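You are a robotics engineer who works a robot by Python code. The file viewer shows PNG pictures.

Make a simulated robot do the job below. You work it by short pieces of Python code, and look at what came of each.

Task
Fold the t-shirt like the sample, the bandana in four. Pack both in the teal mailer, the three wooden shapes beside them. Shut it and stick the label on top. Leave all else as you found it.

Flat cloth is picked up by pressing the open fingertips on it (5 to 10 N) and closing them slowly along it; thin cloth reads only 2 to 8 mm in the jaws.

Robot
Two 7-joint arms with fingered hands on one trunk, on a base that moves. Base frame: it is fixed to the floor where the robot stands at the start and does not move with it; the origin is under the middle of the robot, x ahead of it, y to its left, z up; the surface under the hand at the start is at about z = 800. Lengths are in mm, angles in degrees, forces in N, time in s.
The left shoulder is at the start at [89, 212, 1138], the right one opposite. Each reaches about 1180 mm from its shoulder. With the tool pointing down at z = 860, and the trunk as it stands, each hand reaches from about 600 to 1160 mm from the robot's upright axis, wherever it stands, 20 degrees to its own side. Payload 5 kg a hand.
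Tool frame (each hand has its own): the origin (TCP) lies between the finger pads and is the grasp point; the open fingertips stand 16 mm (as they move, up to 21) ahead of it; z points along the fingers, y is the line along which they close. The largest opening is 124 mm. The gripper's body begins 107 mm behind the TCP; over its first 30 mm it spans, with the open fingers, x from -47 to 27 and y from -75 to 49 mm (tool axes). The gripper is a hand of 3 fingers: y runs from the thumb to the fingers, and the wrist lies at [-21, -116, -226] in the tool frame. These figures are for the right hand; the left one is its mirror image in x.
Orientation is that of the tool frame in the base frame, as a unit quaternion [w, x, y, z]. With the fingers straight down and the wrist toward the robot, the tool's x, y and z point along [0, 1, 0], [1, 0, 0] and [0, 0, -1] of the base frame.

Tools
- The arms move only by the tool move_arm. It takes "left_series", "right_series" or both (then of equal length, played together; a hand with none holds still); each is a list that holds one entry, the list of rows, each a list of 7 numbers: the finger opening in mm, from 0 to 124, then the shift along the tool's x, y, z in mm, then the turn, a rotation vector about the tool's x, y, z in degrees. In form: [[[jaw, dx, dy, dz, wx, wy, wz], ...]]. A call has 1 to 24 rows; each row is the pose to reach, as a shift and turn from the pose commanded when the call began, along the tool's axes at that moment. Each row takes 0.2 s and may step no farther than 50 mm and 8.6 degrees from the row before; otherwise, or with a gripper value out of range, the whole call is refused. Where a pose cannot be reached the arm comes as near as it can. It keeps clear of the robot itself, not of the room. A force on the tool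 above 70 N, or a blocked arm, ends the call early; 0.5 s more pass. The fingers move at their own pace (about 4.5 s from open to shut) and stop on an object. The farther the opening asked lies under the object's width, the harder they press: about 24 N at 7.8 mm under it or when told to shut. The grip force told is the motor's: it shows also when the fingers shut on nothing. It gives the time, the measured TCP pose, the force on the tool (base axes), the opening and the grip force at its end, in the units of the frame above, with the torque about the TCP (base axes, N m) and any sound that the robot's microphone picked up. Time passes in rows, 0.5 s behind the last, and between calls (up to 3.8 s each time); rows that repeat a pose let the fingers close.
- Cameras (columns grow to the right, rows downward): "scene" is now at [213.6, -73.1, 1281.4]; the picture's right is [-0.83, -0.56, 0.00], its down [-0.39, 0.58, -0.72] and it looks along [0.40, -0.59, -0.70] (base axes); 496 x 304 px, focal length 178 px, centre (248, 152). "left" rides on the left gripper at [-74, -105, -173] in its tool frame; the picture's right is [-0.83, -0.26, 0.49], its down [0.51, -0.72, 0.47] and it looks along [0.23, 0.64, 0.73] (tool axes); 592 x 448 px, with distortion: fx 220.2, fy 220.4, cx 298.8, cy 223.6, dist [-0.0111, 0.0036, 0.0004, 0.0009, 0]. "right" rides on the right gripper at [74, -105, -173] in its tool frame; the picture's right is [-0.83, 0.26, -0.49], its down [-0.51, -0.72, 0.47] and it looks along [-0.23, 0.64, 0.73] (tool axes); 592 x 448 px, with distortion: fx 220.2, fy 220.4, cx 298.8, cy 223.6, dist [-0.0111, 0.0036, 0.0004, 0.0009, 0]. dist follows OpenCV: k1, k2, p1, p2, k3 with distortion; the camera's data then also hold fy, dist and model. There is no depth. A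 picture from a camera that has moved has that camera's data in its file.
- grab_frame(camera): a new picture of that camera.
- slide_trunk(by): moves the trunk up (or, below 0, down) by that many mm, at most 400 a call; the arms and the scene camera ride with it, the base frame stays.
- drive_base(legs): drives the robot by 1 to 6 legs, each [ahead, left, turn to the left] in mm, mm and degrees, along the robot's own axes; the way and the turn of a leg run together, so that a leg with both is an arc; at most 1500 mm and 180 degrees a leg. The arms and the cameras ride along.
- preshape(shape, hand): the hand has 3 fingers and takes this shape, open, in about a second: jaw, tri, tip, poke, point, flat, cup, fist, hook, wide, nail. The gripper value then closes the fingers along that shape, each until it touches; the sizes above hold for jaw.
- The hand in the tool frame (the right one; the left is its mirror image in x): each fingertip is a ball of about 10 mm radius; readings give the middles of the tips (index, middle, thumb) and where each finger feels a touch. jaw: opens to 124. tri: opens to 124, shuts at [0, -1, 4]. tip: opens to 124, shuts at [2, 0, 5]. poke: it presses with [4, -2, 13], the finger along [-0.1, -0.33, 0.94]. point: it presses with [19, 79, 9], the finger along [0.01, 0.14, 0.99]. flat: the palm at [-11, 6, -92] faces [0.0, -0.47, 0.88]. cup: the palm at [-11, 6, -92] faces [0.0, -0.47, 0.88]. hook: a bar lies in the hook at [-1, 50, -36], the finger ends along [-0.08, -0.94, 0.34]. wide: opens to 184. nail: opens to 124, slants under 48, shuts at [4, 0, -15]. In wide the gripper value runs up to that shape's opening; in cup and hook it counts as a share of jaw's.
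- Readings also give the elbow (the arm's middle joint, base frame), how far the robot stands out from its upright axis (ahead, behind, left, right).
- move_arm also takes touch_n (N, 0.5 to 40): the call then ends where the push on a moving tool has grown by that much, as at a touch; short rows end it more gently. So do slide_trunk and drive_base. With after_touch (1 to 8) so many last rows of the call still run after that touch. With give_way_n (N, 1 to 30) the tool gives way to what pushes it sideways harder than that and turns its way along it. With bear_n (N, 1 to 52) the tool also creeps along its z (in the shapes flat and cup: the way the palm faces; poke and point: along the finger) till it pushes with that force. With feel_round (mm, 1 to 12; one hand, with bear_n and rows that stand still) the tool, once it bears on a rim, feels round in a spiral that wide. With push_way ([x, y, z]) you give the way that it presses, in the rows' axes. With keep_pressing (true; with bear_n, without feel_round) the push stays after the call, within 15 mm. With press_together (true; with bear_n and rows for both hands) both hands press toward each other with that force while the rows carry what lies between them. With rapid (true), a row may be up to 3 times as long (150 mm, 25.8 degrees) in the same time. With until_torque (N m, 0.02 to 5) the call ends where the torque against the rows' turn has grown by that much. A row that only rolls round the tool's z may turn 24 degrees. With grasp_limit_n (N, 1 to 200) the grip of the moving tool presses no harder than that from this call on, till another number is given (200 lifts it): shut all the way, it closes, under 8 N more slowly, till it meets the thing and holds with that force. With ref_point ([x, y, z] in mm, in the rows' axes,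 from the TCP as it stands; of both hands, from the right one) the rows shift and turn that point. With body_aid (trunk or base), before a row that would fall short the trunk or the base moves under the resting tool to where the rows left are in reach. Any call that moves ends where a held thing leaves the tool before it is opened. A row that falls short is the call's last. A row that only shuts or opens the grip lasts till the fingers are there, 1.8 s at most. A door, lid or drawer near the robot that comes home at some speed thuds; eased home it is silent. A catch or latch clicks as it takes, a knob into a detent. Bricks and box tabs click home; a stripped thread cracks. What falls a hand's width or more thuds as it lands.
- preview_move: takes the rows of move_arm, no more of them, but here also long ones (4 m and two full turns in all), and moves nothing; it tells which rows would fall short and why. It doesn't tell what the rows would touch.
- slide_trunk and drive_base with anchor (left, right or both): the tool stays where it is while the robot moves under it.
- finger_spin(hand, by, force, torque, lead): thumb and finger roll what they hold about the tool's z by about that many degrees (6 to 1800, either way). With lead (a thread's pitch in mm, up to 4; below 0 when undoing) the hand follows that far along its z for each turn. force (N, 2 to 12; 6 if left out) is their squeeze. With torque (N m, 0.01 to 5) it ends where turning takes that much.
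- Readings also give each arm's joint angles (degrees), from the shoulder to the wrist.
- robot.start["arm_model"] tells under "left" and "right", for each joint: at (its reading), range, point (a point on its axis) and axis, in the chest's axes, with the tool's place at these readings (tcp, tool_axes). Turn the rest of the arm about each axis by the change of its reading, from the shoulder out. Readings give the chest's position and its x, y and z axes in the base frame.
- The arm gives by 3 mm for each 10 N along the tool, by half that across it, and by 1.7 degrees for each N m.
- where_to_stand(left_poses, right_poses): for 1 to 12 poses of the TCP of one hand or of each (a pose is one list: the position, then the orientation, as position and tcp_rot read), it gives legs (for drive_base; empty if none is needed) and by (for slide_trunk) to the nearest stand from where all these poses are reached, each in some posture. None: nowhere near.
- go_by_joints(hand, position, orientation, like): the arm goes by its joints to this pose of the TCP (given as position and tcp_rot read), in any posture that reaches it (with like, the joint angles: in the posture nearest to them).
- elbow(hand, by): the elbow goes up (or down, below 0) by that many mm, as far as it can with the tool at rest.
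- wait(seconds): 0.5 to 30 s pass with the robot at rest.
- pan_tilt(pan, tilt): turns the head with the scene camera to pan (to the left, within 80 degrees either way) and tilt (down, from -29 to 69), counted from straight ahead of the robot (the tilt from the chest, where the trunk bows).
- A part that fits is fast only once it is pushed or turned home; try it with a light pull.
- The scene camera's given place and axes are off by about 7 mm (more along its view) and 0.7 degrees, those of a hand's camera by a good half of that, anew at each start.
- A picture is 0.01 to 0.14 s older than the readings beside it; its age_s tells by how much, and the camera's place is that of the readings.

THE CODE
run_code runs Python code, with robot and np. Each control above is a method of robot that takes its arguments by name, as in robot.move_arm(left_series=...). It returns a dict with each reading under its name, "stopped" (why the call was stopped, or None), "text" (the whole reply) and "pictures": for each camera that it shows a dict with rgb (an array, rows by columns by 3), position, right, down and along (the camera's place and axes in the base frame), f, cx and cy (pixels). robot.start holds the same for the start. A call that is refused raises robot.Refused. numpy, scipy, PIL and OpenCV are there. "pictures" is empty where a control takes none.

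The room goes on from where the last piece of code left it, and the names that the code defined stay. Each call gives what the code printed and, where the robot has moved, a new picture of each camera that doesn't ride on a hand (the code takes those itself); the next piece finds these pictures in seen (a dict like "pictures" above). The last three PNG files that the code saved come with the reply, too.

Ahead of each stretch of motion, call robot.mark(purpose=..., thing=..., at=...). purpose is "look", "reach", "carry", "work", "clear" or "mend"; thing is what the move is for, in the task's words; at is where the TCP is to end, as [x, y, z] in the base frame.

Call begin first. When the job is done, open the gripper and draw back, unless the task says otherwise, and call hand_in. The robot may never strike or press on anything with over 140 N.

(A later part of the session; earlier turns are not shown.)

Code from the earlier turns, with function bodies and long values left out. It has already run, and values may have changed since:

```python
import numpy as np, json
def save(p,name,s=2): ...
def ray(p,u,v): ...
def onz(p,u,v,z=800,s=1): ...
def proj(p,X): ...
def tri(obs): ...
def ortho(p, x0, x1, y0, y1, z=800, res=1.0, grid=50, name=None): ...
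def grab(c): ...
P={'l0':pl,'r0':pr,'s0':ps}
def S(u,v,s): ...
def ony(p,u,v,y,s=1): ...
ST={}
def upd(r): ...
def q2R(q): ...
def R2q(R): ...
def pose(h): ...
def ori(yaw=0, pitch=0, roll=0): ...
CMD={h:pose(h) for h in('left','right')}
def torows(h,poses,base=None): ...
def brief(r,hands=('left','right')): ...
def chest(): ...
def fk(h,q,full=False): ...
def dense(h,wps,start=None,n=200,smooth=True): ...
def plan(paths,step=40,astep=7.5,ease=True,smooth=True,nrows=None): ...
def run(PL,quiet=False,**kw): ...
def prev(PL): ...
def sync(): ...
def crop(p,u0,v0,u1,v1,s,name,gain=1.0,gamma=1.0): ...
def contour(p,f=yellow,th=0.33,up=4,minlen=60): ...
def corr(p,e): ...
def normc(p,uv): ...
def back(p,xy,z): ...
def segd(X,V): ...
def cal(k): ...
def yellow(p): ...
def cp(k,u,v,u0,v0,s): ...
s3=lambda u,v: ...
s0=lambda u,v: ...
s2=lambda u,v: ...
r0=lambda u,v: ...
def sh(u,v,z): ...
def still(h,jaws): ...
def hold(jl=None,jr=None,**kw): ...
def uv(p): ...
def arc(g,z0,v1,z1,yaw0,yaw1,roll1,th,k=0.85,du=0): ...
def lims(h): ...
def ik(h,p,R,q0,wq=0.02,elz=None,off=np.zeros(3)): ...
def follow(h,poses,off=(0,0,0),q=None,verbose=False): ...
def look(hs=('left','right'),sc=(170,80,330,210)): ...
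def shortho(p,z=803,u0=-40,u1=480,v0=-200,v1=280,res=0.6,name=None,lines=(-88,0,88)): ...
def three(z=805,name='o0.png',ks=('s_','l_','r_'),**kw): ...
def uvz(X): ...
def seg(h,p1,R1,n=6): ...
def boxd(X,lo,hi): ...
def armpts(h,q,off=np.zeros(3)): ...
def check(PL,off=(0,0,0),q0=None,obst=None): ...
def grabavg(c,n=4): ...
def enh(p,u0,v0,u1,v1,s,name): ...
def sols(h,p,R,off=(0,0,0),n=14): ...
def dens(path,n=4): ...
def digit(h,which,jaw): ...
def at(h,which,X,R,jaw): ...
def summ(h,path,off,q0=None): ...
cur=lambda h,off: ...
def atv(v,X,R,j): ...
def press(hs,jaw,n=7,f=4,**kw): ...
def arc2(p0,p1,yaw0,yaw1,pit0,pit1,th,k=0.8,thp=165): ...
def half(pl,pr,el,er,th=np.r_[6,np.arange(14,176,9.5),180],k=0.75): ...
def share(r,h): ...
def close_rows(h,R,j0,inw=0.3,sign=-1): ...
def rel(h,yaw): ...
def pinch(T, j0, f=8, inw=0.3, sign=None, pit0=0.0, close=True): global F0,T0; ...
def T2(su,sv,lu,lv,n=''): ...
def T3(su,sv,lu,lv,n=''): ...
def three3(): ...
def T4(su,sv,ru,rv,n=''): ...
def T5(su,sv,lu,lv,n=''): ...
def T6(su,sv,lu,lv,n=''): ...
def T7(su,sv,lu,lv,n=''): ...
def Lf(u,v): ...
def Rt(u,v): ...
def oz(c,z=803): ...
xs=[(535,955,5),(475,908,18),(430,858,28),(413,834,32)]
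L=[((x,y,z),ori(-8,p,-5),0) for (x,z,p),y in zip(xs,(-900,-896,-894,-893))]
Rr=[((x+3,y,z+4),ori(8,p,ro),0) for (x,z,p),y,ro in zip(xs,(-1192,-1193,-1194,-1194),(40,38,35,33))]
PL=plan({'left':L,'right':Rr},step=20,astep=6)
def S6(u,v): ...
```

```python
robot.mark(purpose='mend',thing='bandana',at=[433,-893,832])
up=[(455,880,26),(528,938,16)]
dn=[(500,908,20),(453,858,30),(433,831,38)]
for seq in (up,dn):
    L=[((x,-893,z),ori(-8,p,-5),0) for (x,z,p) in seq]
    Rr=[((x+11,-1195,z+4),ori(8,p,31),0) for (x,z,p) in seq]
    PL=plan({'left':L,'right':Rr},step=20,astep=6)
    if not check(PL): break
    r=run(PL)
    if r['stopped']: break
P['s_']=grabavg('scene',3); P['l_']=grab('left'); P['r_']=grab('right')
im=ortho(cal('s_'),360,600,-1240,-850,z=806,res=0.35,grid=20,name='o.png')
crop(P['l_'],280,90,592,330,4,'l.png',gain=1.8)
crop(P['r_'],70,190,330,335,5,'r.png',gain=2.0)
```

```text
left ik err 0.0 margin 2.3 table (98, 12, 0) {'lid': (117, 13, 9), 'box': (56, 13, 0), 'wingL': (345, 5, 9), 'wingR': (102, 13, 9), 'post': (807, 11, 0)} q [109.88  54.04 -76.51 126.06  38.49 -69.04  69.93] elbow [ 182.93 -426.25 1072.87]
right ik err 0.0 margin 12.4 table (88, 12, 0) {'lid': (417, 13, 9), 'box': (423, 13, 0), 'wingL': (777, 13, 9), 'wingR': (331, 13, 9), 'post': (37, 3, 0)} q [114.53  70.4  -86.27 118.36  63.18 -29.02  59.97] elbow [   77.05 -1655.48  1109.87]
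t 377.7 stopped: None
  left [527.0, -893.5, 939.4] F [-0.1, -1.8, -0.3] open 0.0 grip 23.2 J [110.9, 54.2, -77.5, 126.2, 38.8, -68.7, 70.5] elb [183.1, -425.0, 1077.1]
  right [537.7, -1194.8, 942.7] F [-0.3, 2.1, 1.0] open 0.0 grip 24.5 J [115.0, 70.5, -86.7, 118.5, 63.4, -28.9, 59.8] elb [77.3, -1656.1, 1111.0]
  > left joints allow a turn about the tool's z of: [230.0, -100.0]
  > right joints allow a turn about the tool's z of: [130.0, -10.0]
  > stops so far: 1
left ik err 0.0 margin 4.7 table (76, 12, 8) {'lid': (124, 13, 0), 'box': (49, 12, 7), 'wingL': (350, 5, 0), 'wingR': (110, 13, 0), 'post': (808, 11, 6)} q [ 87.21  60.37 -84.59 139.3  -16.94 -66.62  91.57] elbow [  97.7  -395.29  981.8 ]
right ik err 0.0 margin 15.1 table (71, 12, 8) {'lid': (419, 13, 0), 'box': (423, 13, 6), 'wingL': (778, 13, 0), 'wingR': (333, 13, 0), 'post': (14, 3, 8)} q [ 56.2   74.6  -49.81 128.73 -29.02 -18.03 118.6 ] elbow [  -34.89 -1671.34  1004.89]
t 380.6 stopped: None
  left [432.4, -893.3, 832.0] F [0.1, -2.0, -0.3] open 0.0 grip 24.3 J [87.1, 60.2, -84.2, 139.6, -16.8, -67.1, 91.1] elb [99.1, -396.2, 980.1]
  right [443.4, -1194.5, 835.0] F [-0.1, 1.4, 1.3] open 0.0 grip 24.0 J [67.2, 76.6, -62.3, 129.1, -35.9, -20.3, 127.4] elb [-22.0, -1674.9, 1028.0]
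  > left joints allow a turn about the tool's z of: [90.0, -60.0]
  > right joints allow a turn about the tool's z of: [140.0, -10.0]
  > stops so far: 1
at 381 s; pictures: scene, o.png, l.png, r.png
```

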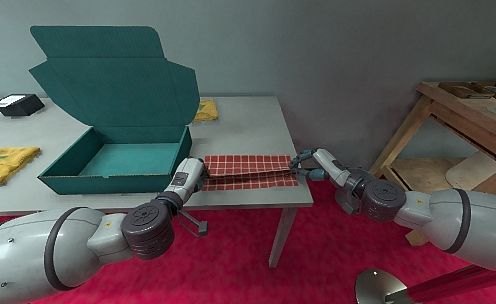

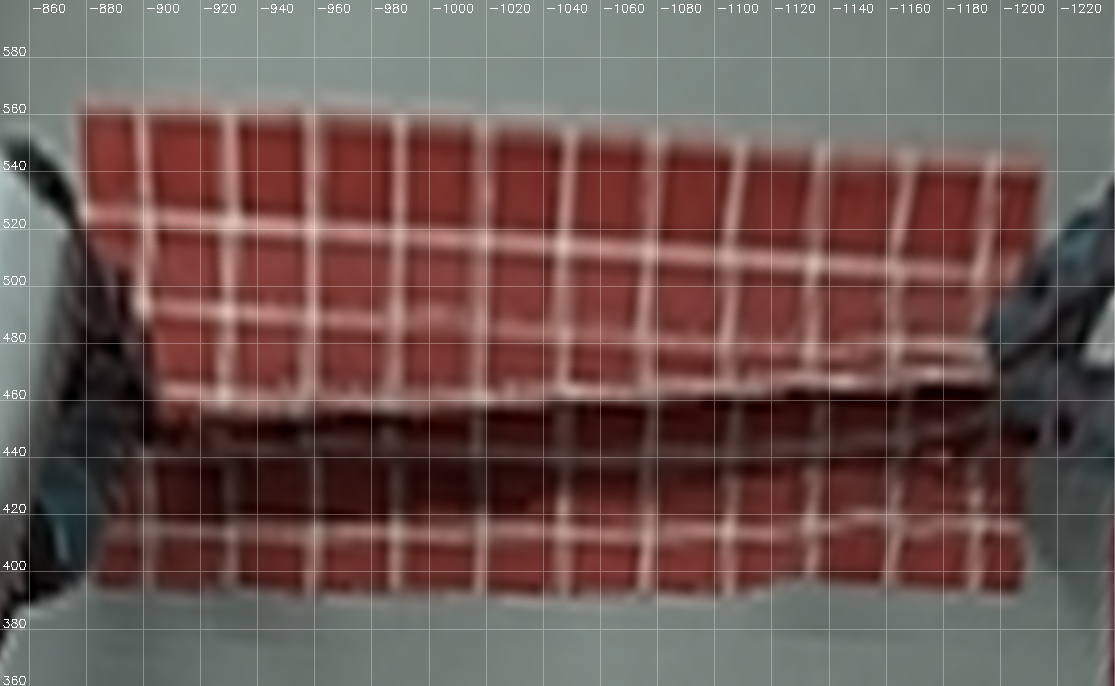

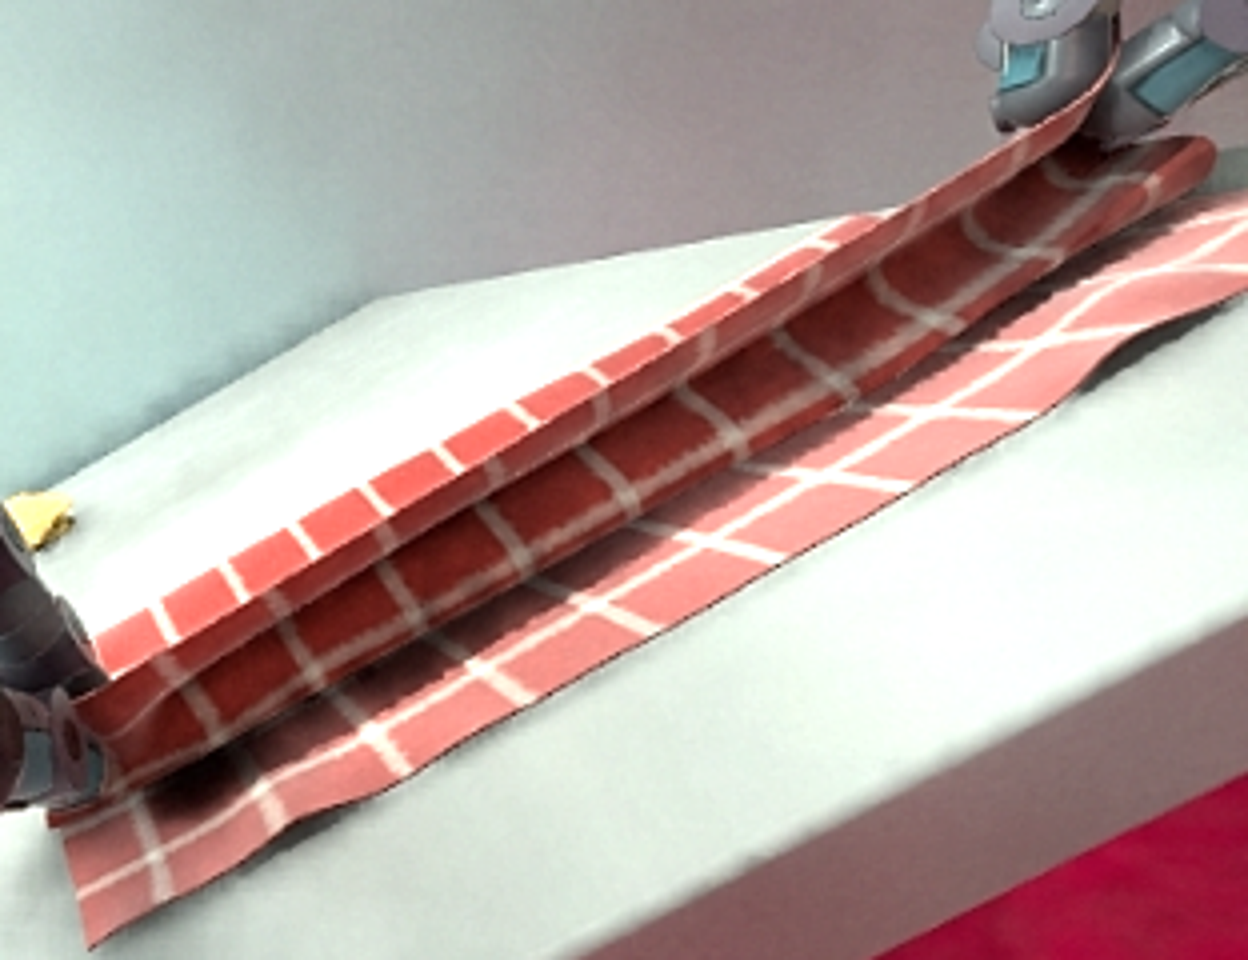

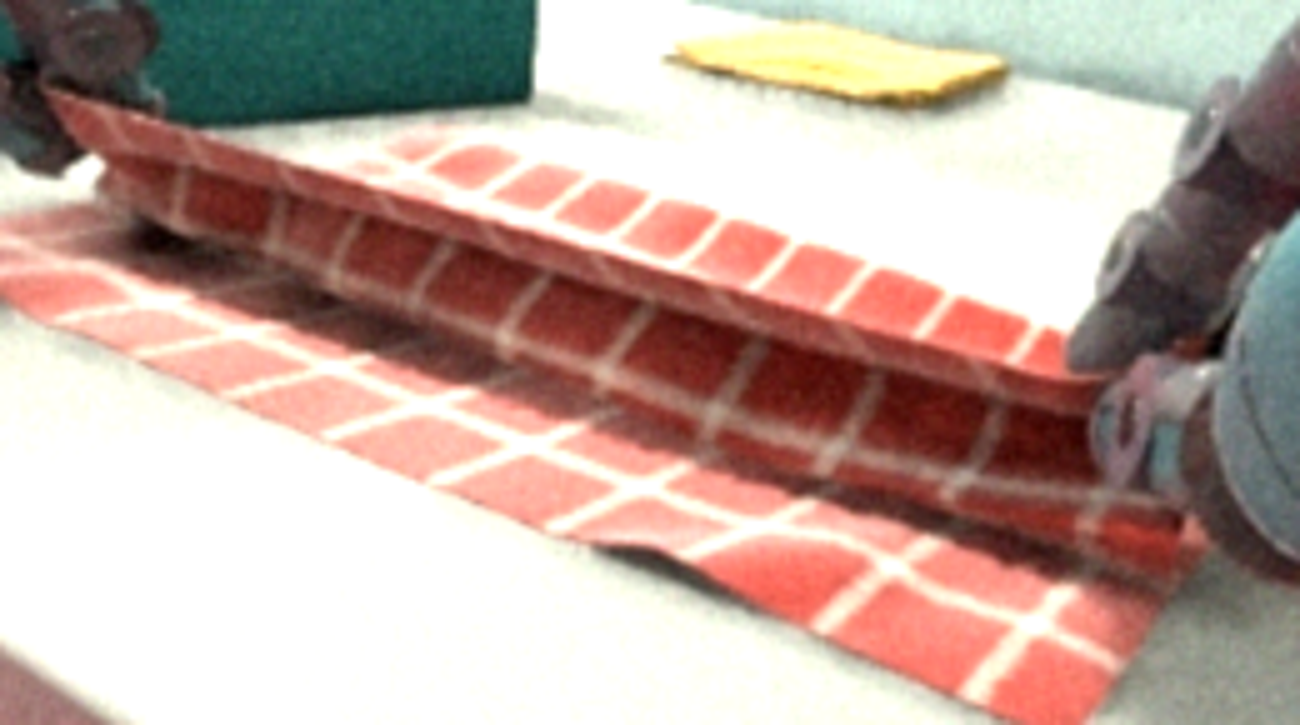

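```python
robot.mark(purpose='mend',thing='bandana',at=[500,-895,908])
seq=[(462,888,34),(540,945,28),(600,938,28),(606,912,28),(560,915,26),(503,905,26)]
L=[((x,-896,z),ori(-8,p,-5),0) for (x,z,p) in seq]
Rr=[((x+d,-1193,z+4),ori(8,p,31),0) for (x,z,p),d in zip(seq,(11,16,22,22,20,17))]
PL=plan({'left':L,'right':Rr},step=20,astep=6)
if check(PL): r=run(PL)
P['s_']=grabavg('scene',2); P['l_']=grab('left'); P['r_']=grab('right')
im=ortho(cal('s_'),360,640,-1240,-850,z=802,res=0.4,grid=20,name='o.png')
save(P['l_'],'l.png'); save(P['r_'],'r.png')
```

```text
left ik err 0.0 margin 4.0 table (87, 12, 0) {'lid': (69, 13, 13), 'box': (52, 12, 0), 'wingL': (324, 6, 12), 'wingR': (45, 13, 13), 'post': (806, 11, 2)} q [102.86  56.8  -78.81 132.76  18.41 -66.6   78.69] elbow [ 155.91 -411.86 1039.6 ]
right ik err 0.0 margin 14.4 table (81, 12, 0) {'lid': (405, 13, 12), 'box': (423, 13, 0), 'wingL': (770, 13, 12), 'wingR': (316, 13, 12), 'post': (27, 3, 0)} q [108.73  73.37 -88.55 122.77  28.82 -19.85  84.33] elbow [   51.18 -1664.82  1093.46]
t 385.4 stopped: None
  left [502.3, -896.2, 906.1] F [-0.2, -0.6, -0.3] open 0.0 grip 23.4 J [103.4, 57.0, -79.4, 133.0, 18.0, -66.4, 79.3] elb [156.0, -411.0, 1042.1]
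  right [518.9, -1192.8, 909.6] F [-0.2, 0.1, 1.1] open 0.0 grip 24.0 J [106.8, 73.5, -86.4, 123.0, 28.9, -20.0, 83.8] elb [49.1, -1665.1, 1089.0]
  > left joints allow a turn about the tool's z of: [60.0, -90.0]
  > right joints allow a turn about the tool's z of: [130.0, -360.0]
  > stops so far: 1
at 386 s; pictures: scene, o.png, l.png, r.png
```

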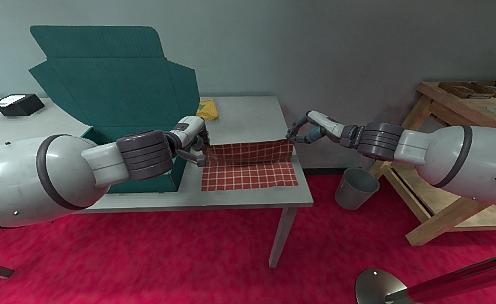

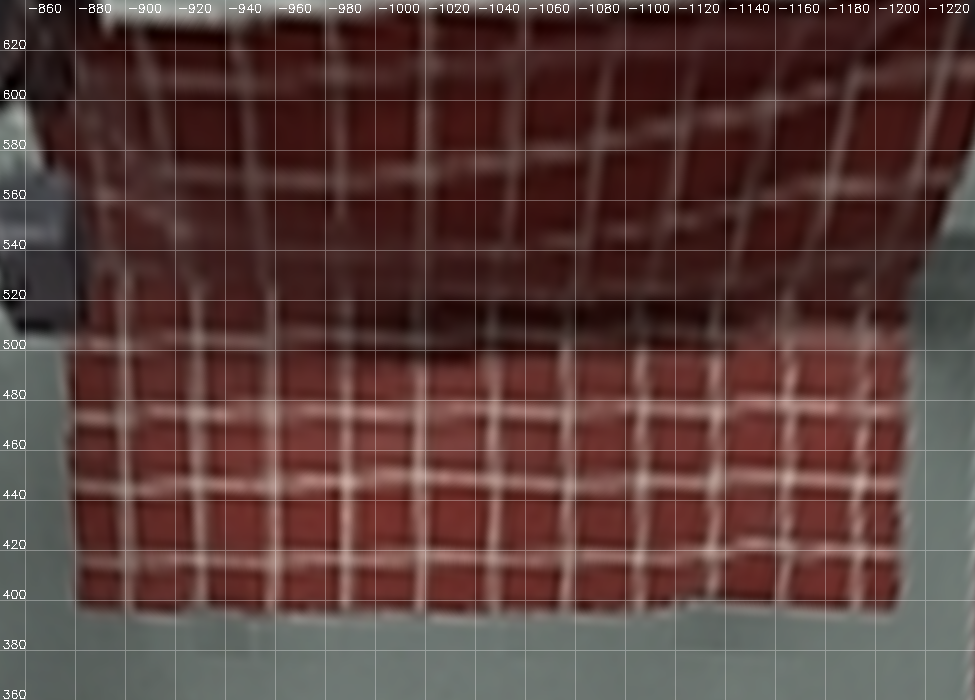

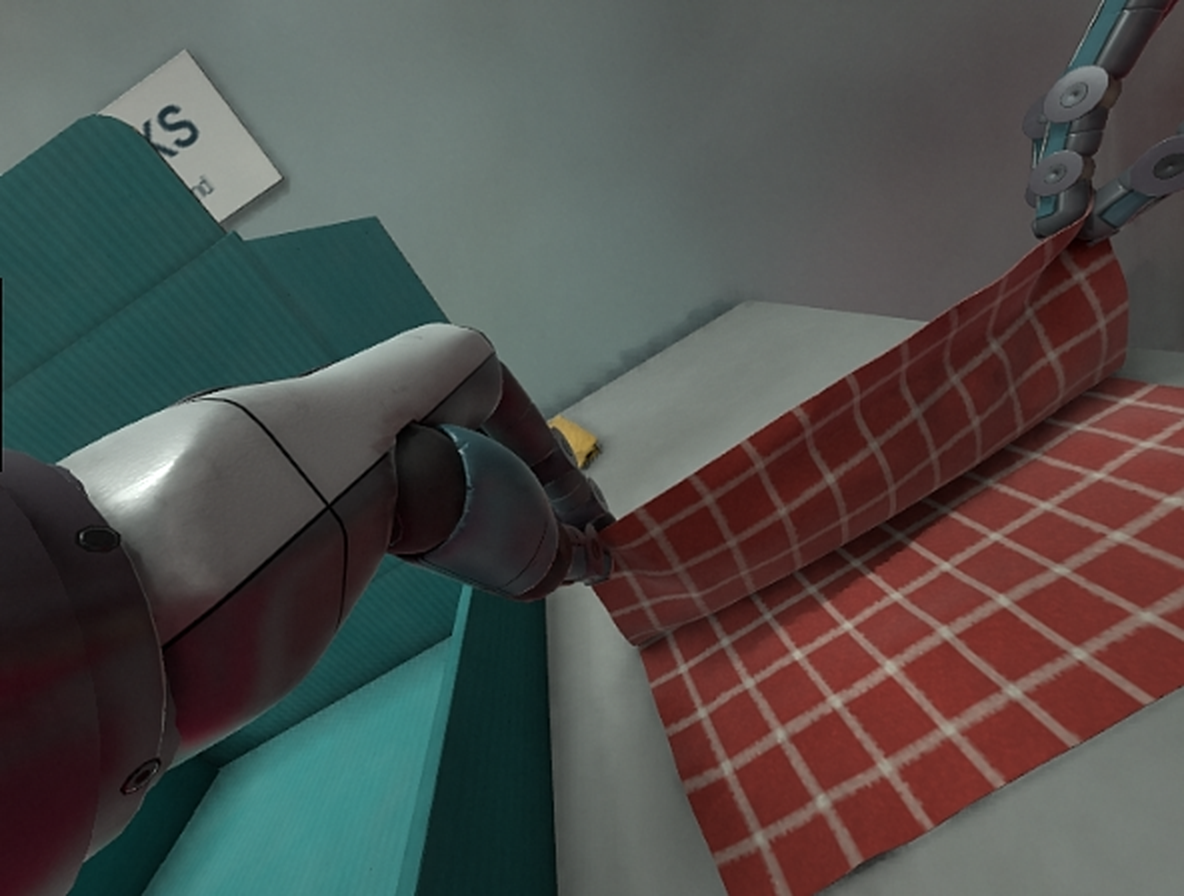

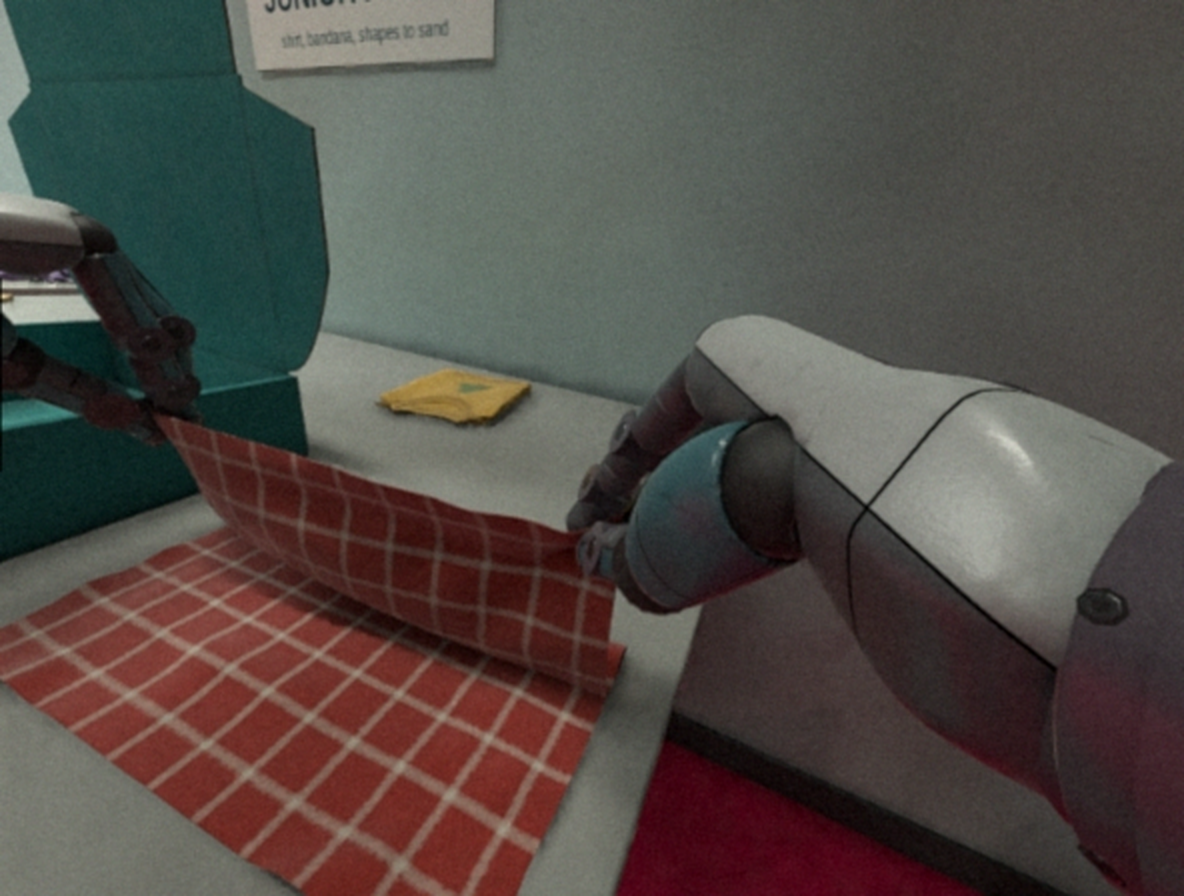

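```python
print(oz(Rt(627,648),808),oz(Rt(627,648),812),oz(Rt(605,697),803),oz(Rt(0,683),803))
crop(P['r_'],250,260,340,380,9,'r.png',gain=2.2)
crop(P['l_'],500,100,592,230,9,'l.png',gain=1.8)
```

```text
[  562.17 -1209.18   808.  ] [  558.36 -1209.82   812.  ] [  527.05 -1207.8    803.  ] [ 394.72 -926.81  803.  ]
at 386 s; pictures: r.png, l.png
```

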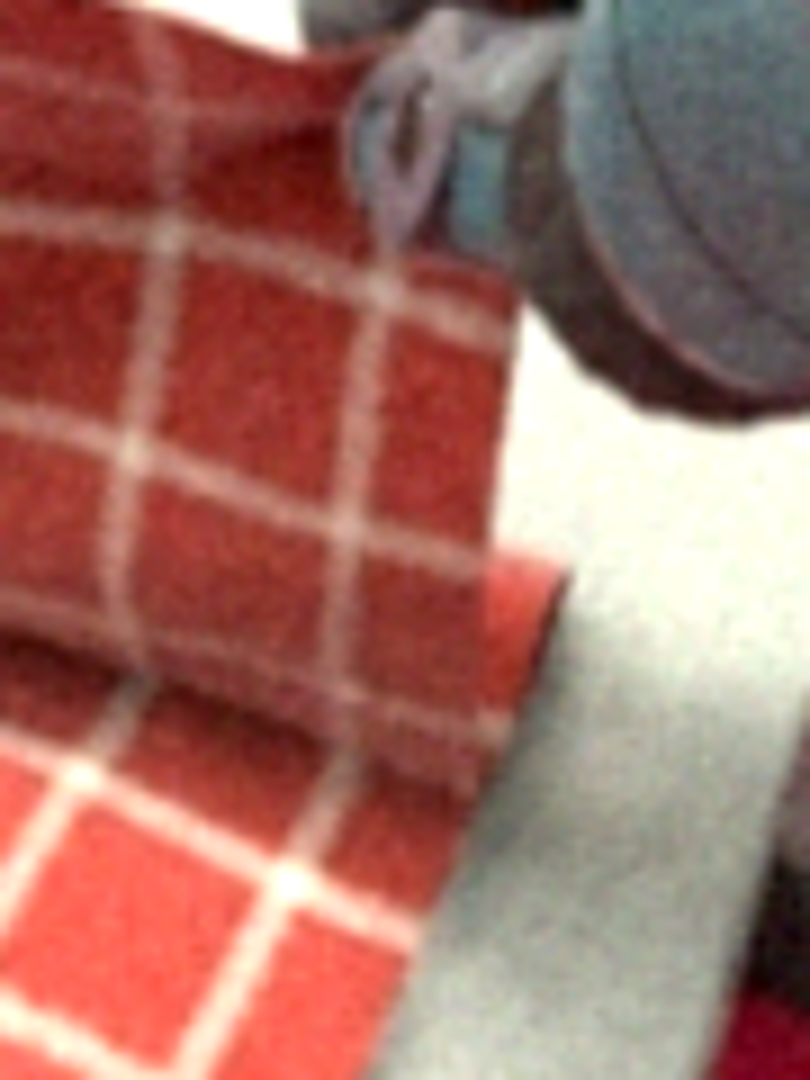

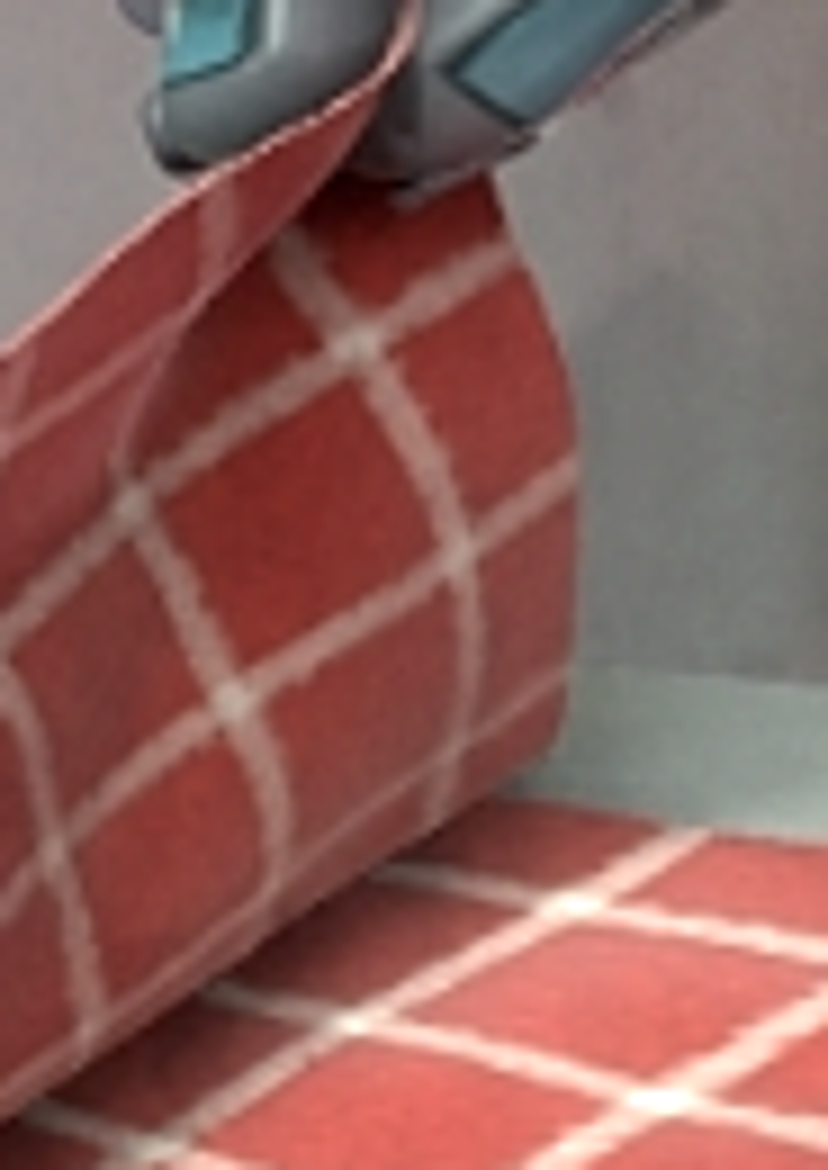

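```python
robot.mark(purpose='work',thing='bandana',at=[418,-894,830])
seq=[(470,892,28),(436,856,32),(418,830,34)]
L=[((x,-894,z),ori(-8,p,-5),0) for (x,z,p) in seq]
Rr=[((x+d,-1194,z+4),ori(8,p,30),0) for (x,z,p),d in zip(seq,(8,4,3))]
PL=plan({'left':L,'right':Rr},step=18,astep=6)
if check(PL): r=run(PL)
P['s_']=grabavg('scene',2); P['l_']=grab('left'); P['r_']=grab('right')
im=ortho(cal('s_'),360,600,-1240,-850,z=806,res=0.35,grid=20,name='o.png')
crop(P['l_'],280,90,592,330,4,'l.png',gain=1.8)
crop(P['r_'],70,190,330,335,5,'r.png',gain=2.0)
```

```text
left ik err 0.0 margin 2.6 table (83, 12, 8) {'lid': (163, 13, 0), 'box': (52, 13, 8), 'wingL': (383, 4, 0), 'wingR': (152, 13, 0), 'post': (806, 11, 6)} q [ 89.17  60.65 -85.04 141.36 -10.92 -68.59  89.69] elbow [ 101.7  -393.68  988.2 ]
right ik err 0.0 margin 11.6 table (75, 12, 8) {'lid': (429, 13, 0), 'box': (420, 13, 7), 'wingL': (784, 13, 0), 'wingR': (346, 13, 0), 'post': (37, 3, 8)} q [ 75.36  79.31 -71.13 132.42 -26.76 -22.4  121.67] elbow [  -24.57 -1680.86  1052.53]
t 387.8 stopped: None
  left [416.9, -893.9, 831.2] F [-0.2, -1.1, -0.4] open 0.0 grip 23.7 J [88.7, 60.6, -84.7, 141.4, -11.1, -68.7, 89.4] elb [101.2, -394.1, 988.0]
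  right [419.9, -1193.5, 834.8] F [-0.2, 0.6, 1.5] open 0.0 grip 24.5 J [73.6, 79.2, -69.2, 132.5, -25.6, -22.2, 120.1] elb [-26.0, -1680.8, 1052.0]
  > left joints allow a turn about the tool's z of: [80.0, -60.0]
  > right joints allow a turn about the tool's z of: [130.0, -20.0]
  > stops so far: 1
at 388 s; pictures: scene, o.png, l.png, r.png
```

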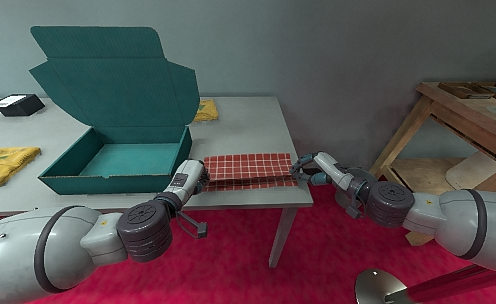

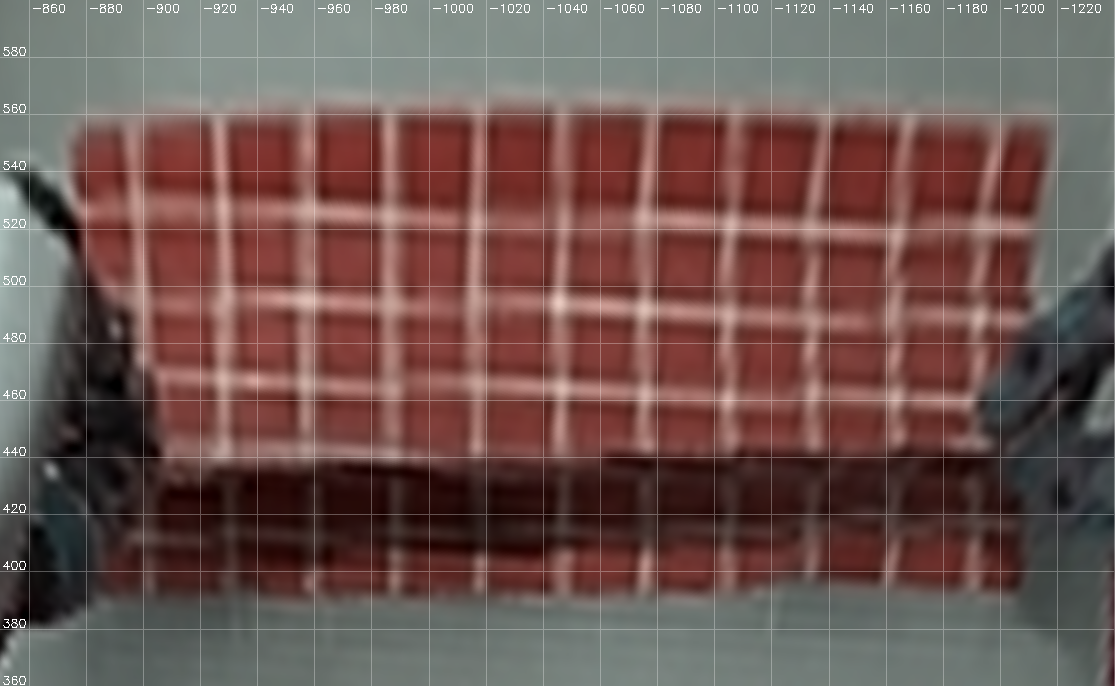

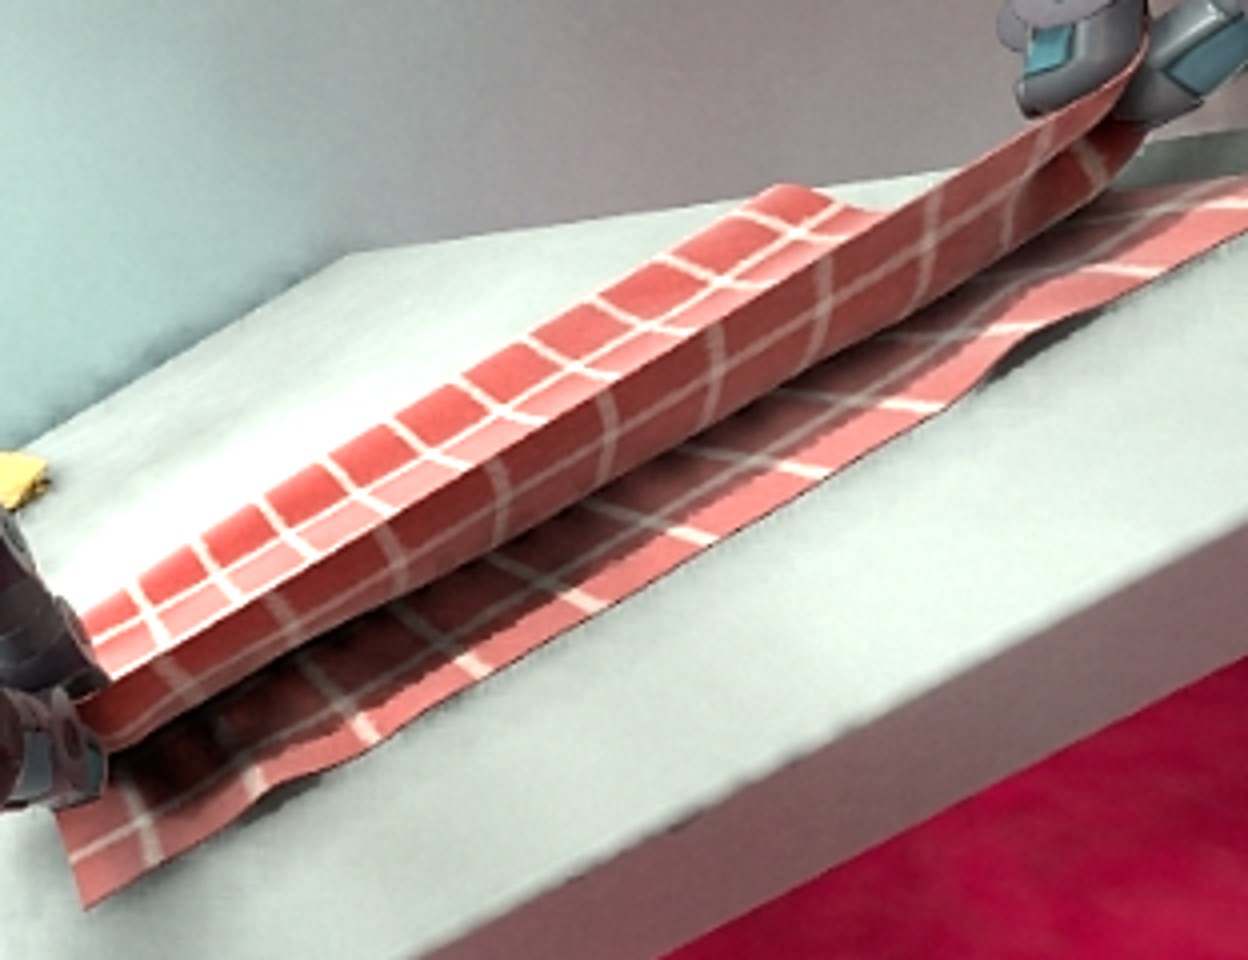

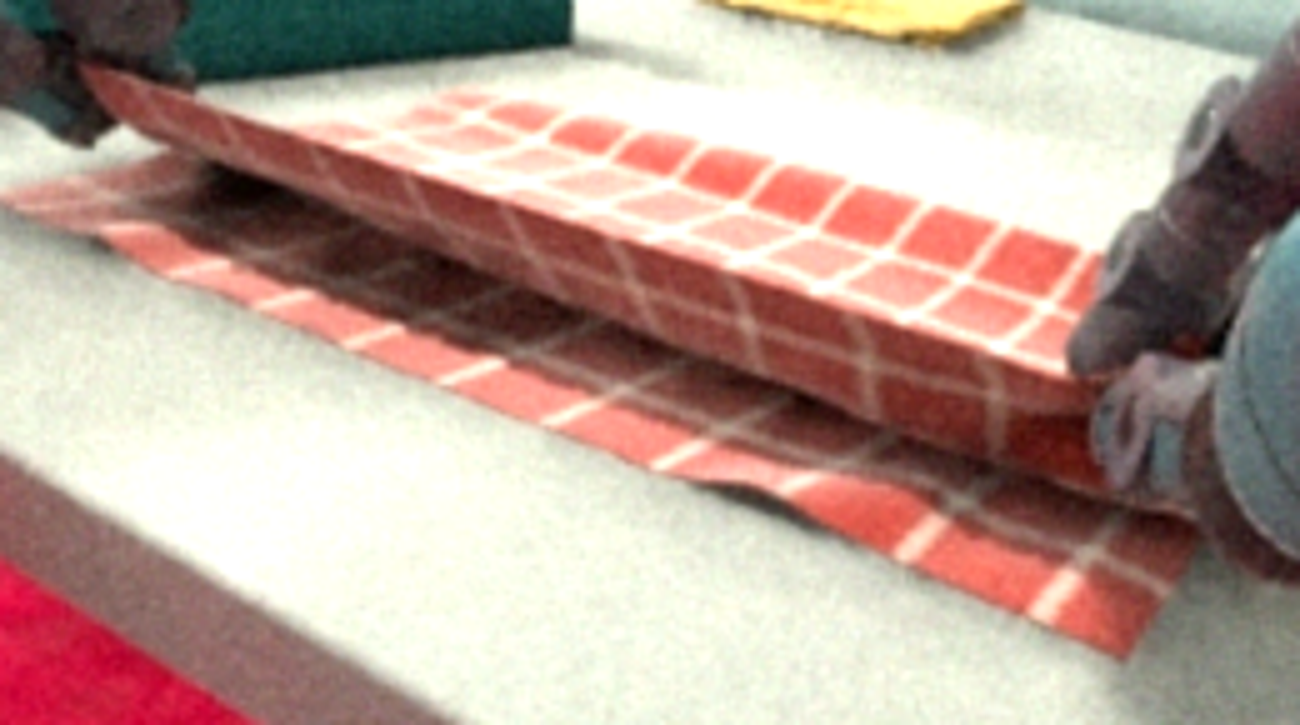

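```python
robot.mark(purpose='clear',thing='bandana',at=[400,-870,880])
def armgap(qL,qR):
    XL,rl=armpts('left',np.array(qL)); XR,rr=armpts('right',np.array(qR))
    D=np.linalg.norm(XL[:,None]-XR[None],axis=2)-rl[:,None]-rr[None]; return D.min()
L=[((410,-894,826),ori(-8,32,-5),0),((408,-894,829),ori(-8,31,-5),16),((392,-880,836),ori(-8,24,-5),20),((392,-866,880),ori(-12,14,-5),28)]
Rr=[((409,-1194,830),ori(8,36,30),0),((407,-1194,833),ori(8,35,30),16),((385,-1210,840),ori(8,30,30),20),((385,-1232,890),ori(10,18,26),28)]
PL=plan({'left':L[:1],'right':Rr[:1]},step=8)
r=run(PL,quiet=True)
r=run({'left':[(L[1][0],L[1][1],j) for j in (8,16,16)],'right':[(Rr[1][0],Rr[1][1],j) for j in (8,16,16)]},quiet=True); print(r['stopped'],r['left_opening'],r['right_opening'])
PL=plan({'left':L[2:],'right':Rr[2:]},step=15)
if check(PL): r=run(PL)
P['s_']=grabavg('scene',2); P['l_']=grab('left'); P['r_']=grab('right')
im=ortho(cal('s_'),360,600,-1240,-850,z=806,res=0.35,grid=20,name='o.png')
save(P['l_'],'l.png'); save(P['r_'],'r.png')
```

```text
None 18.5 17.4
left ik err 1.0 margin 0.0 table (90, 12, 0) {'lid': (236, 13, 6), 'box': (48, 13, 2), 'wingL': (426, 6, 6), 'wingR': (234, 13, 6), 'post': (808, 11, 0)} q [102.47  65.68 -78.92 142.86  32.02 -67.47  74.03] elbow [  96.56 -371.53 1061.36]
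right ik err 0.0 margin 6.5 table (78, 12, 0) {'lid': (487, 13, 0), 'box': (424, 13, 0), 'wingL': (821, 13, 0), 'wingR': (414, 13, 0), 'post': (41, 3, 0)} q [ 88.13  87.43 -69.81 137.47  42.14 -26.17  70.06] elbow [  -62.93 -1693.43  1115.65]
t 391.3 stopped: None
  left [396.3, -884.3, 833.4] F [0.1, -0.4, -0.3] open 21.6 grip 0.0 J [91.4, 62.4, -83.1, 143.8, 1.8, -69.9, 85.9] elb [97.0, -385.9, 1006.1]
  right [383.7, -1214.7, 846.1] F [-0.5, 0.3, 1.2] open 21.3 grip 0.0 J [75.3, 85.5, -69.6, 136.7, -10.2, -20.5, 110.8] elb [-58.0, -1691.0, 1093.2]
  > left hand out of reach, approached as far as the arm can: row 3 (row 3: joint 4 at its end (1 is at the shoulder); short by 8.0 mm and 2.0 degrees)
  > left joints allow a turn about the tool's z of: [70.0, 0.0]
  > right joints allow a turn about the tool's z of: [40.0, -20.0]
  > stops so far: 1
at 391 s; pictures: scene, o.png, l.png, r.png
```

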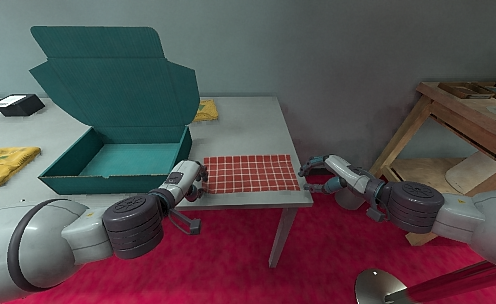

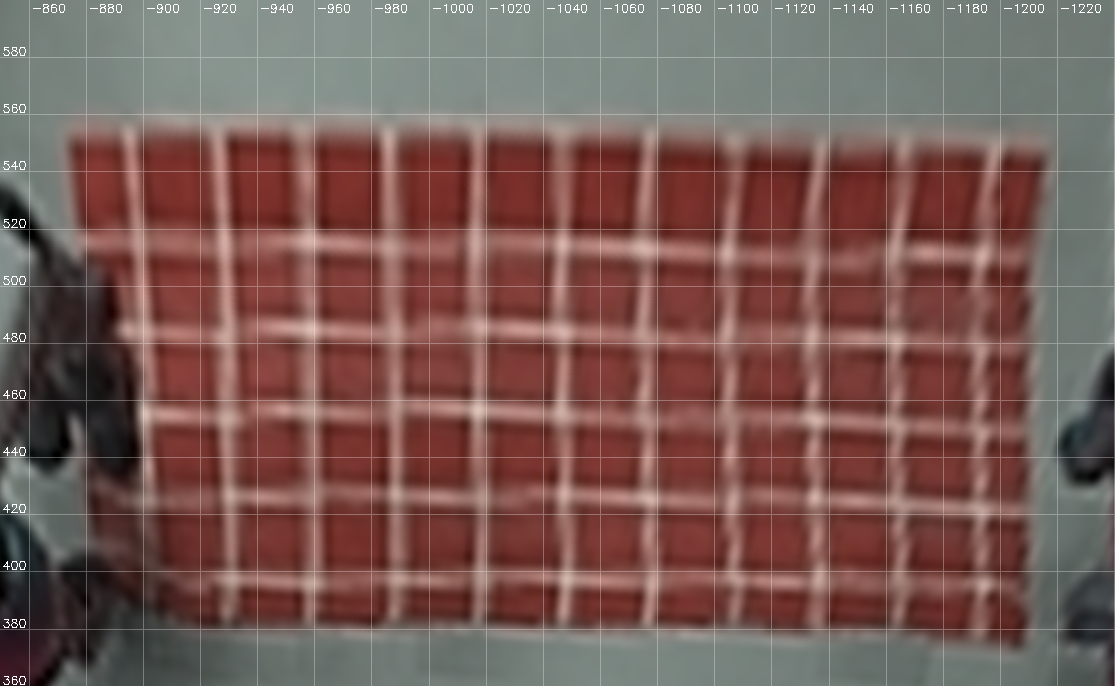

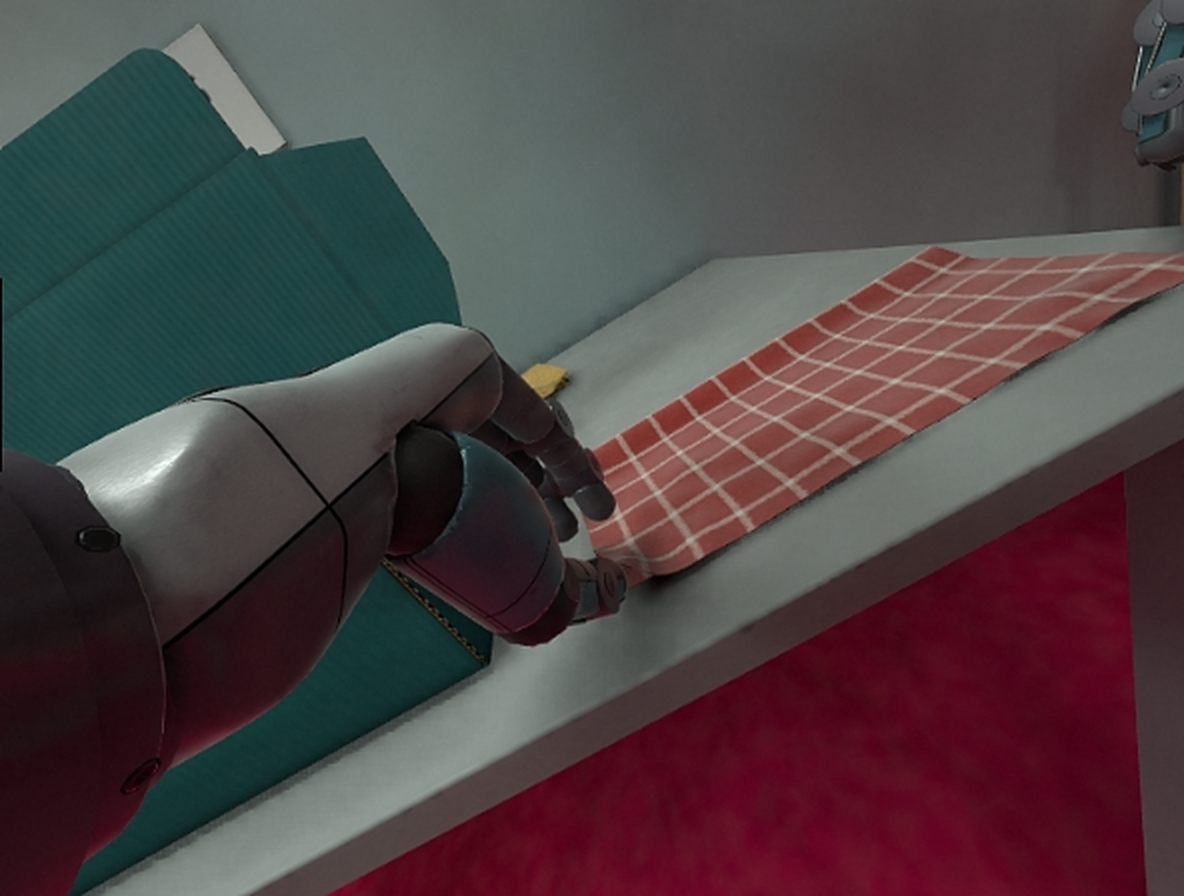

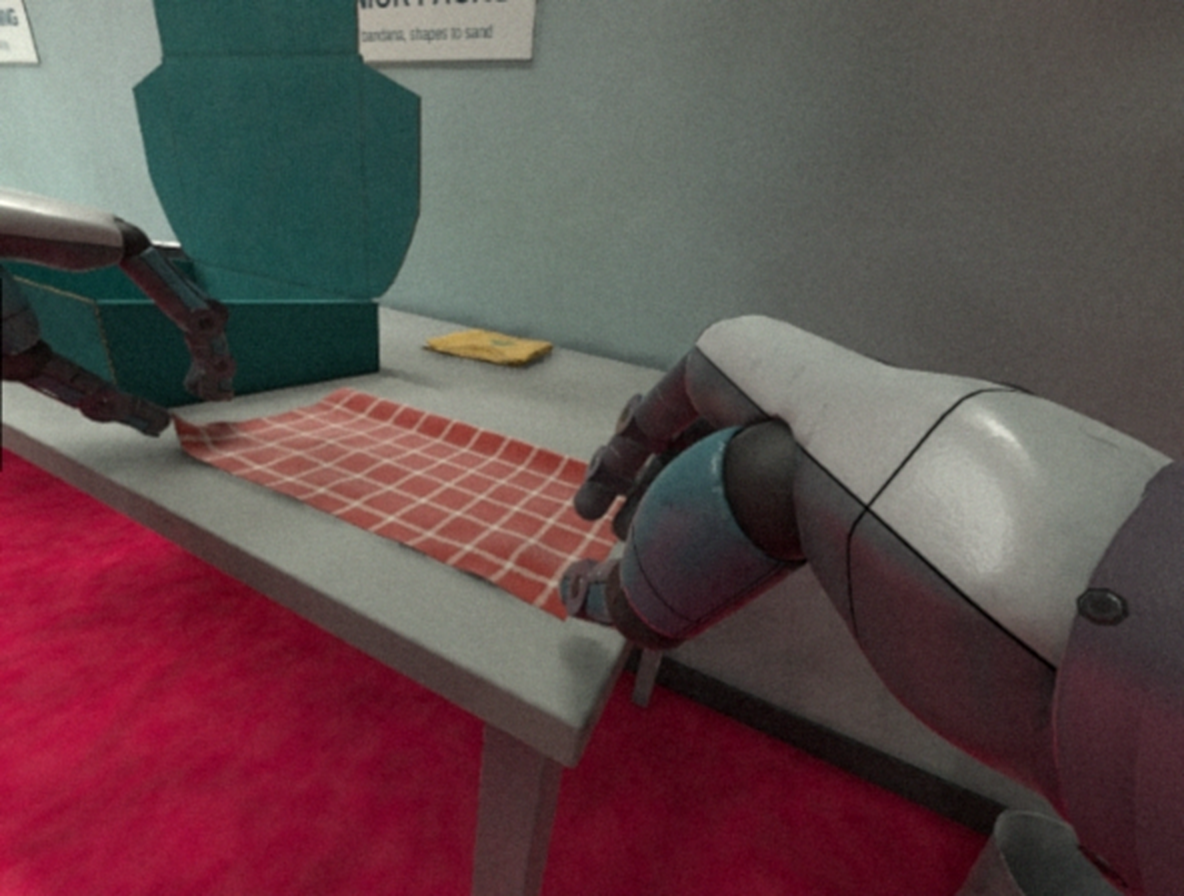

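```python
print('corner',oz(Rt(577,735),800),oz(Rt(625,645),800))
Lp=[((399,-868,837),ori(-8,20,-5),22),((415,-858,890),ori(-10,8,-5),30),((440,-740,1010),ori(-10,0,-5),35),((450,-600,1060),ori(-10,0,0),40)]
Rp=[((395,-1225,880),ori(25,30,22),30),((440,-1232,890),ori(60,35,10),55),((468,-1222,845),ori(88,40,0),65)]
PL=plan({'left':Lp,'right':Rp},step=35)
check(PL)
F2=[at('right','fingers',(472,-1182,815),ori(88,40,0),65),at('right','fingers',(472,-1232,815),ori(88,40,0),65),((470,-1220,900),ori(88,20,0),0),((470,-1100,975),ori(88,-5,0),0),((470,-990,900),ori(88,-28,0),0),((470,-945,832),ori(88,-40,0),0)]
PLr={'right':PL['right']+plan({'right':F2})['right'][0:0]}
import copy
sv=dict(CMD); CMD['right']=(np.array(Rp[-1][0],float),Rp[-1][1]); P2=plan({'right':F2}); CMD.update(sv)
check({'right':PL['right']+P2['right']})
q=ST['right_joint angles']
for k,(p,R,j) in enumerate(PL['right']+P2['right']):
    q,e1,e2=ik('right',p,R,q)
    if k%4==0: print(k,p.round(),q.round())
print(q)
```

```text
corner [  325.12 -1236.69   800.  ] [  377.15 -1239.89   800.  ]
left ik err 0.0 margin 0.8 table (100, 13, 0) {'lid': (154, 13, 12), 'box': (40, 13, 0), 'wingL': (214, 13, 12), 'wingR': (176, 13, 6), 'post': (825, 11, 0)} q [120.11  80.81 -66.58 118.13  81.95 -74.97  28.01] elbow [ -10.31 -326.34 1144.94]
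right ik err 0.1 margin 8.2 table (104, 13, 12) {'lid': (459, 13, 12), 'box': (440, 13, 12), 'wingL': (810, 13, 12), 'wingR': (377, 13, 12), 'post': (32, 3, 9)} q [ 77.89  62.28 -52.49  95.46 146.76 -61.12 -85.74] elbow [   73.5  -1626.79   975.44]
right ik err 0.1 margin 8.2 table (52, 13, 14) {'lid': (116, 8, 29), 'box': (39, 13, 29), 'wingL': (409, 8, 29), 'wingR': (100, 8, 28), 'post': (32, 3, 9)} q [118.19  15.58 -90.04  91.33  84.14 -91.57 -11.98] elbow [  352.11 -1309.37  1093.11]
0 [  386. -1218.   858.] [ 78.  86. -70. 136.  -4. -16. 103.]
4 [  414. -1230.   887.] [ 78.  83. -60. 124. 136. -16. -47.]
8 [  446. -1231.   887.] [ 77.  73. -53. 110. 145. -41. -70.]
12 [  468. -1222.   845.] [ 78.  62. -52.  95. 147. -61. -86.]
16 [  468. -1262.   808.] [ 78.  64. -54.  93. 143. -64. -87.]
20 [  470. -1186.   934.] [101.  59. -61. 105. 117. -67. -49.]
24 [  470. -1053.   957.] [117.  39. -74. 105.  97. -82. -22.]
28 [ 470. -953.  847.] [119.  18. -88.  93.  85. -91. -12.]
[118.19  15.58 -90.04  91.33  84.14 -91.57 -11.98]
at 391 s; pictures: none, as the robot has not moved
```

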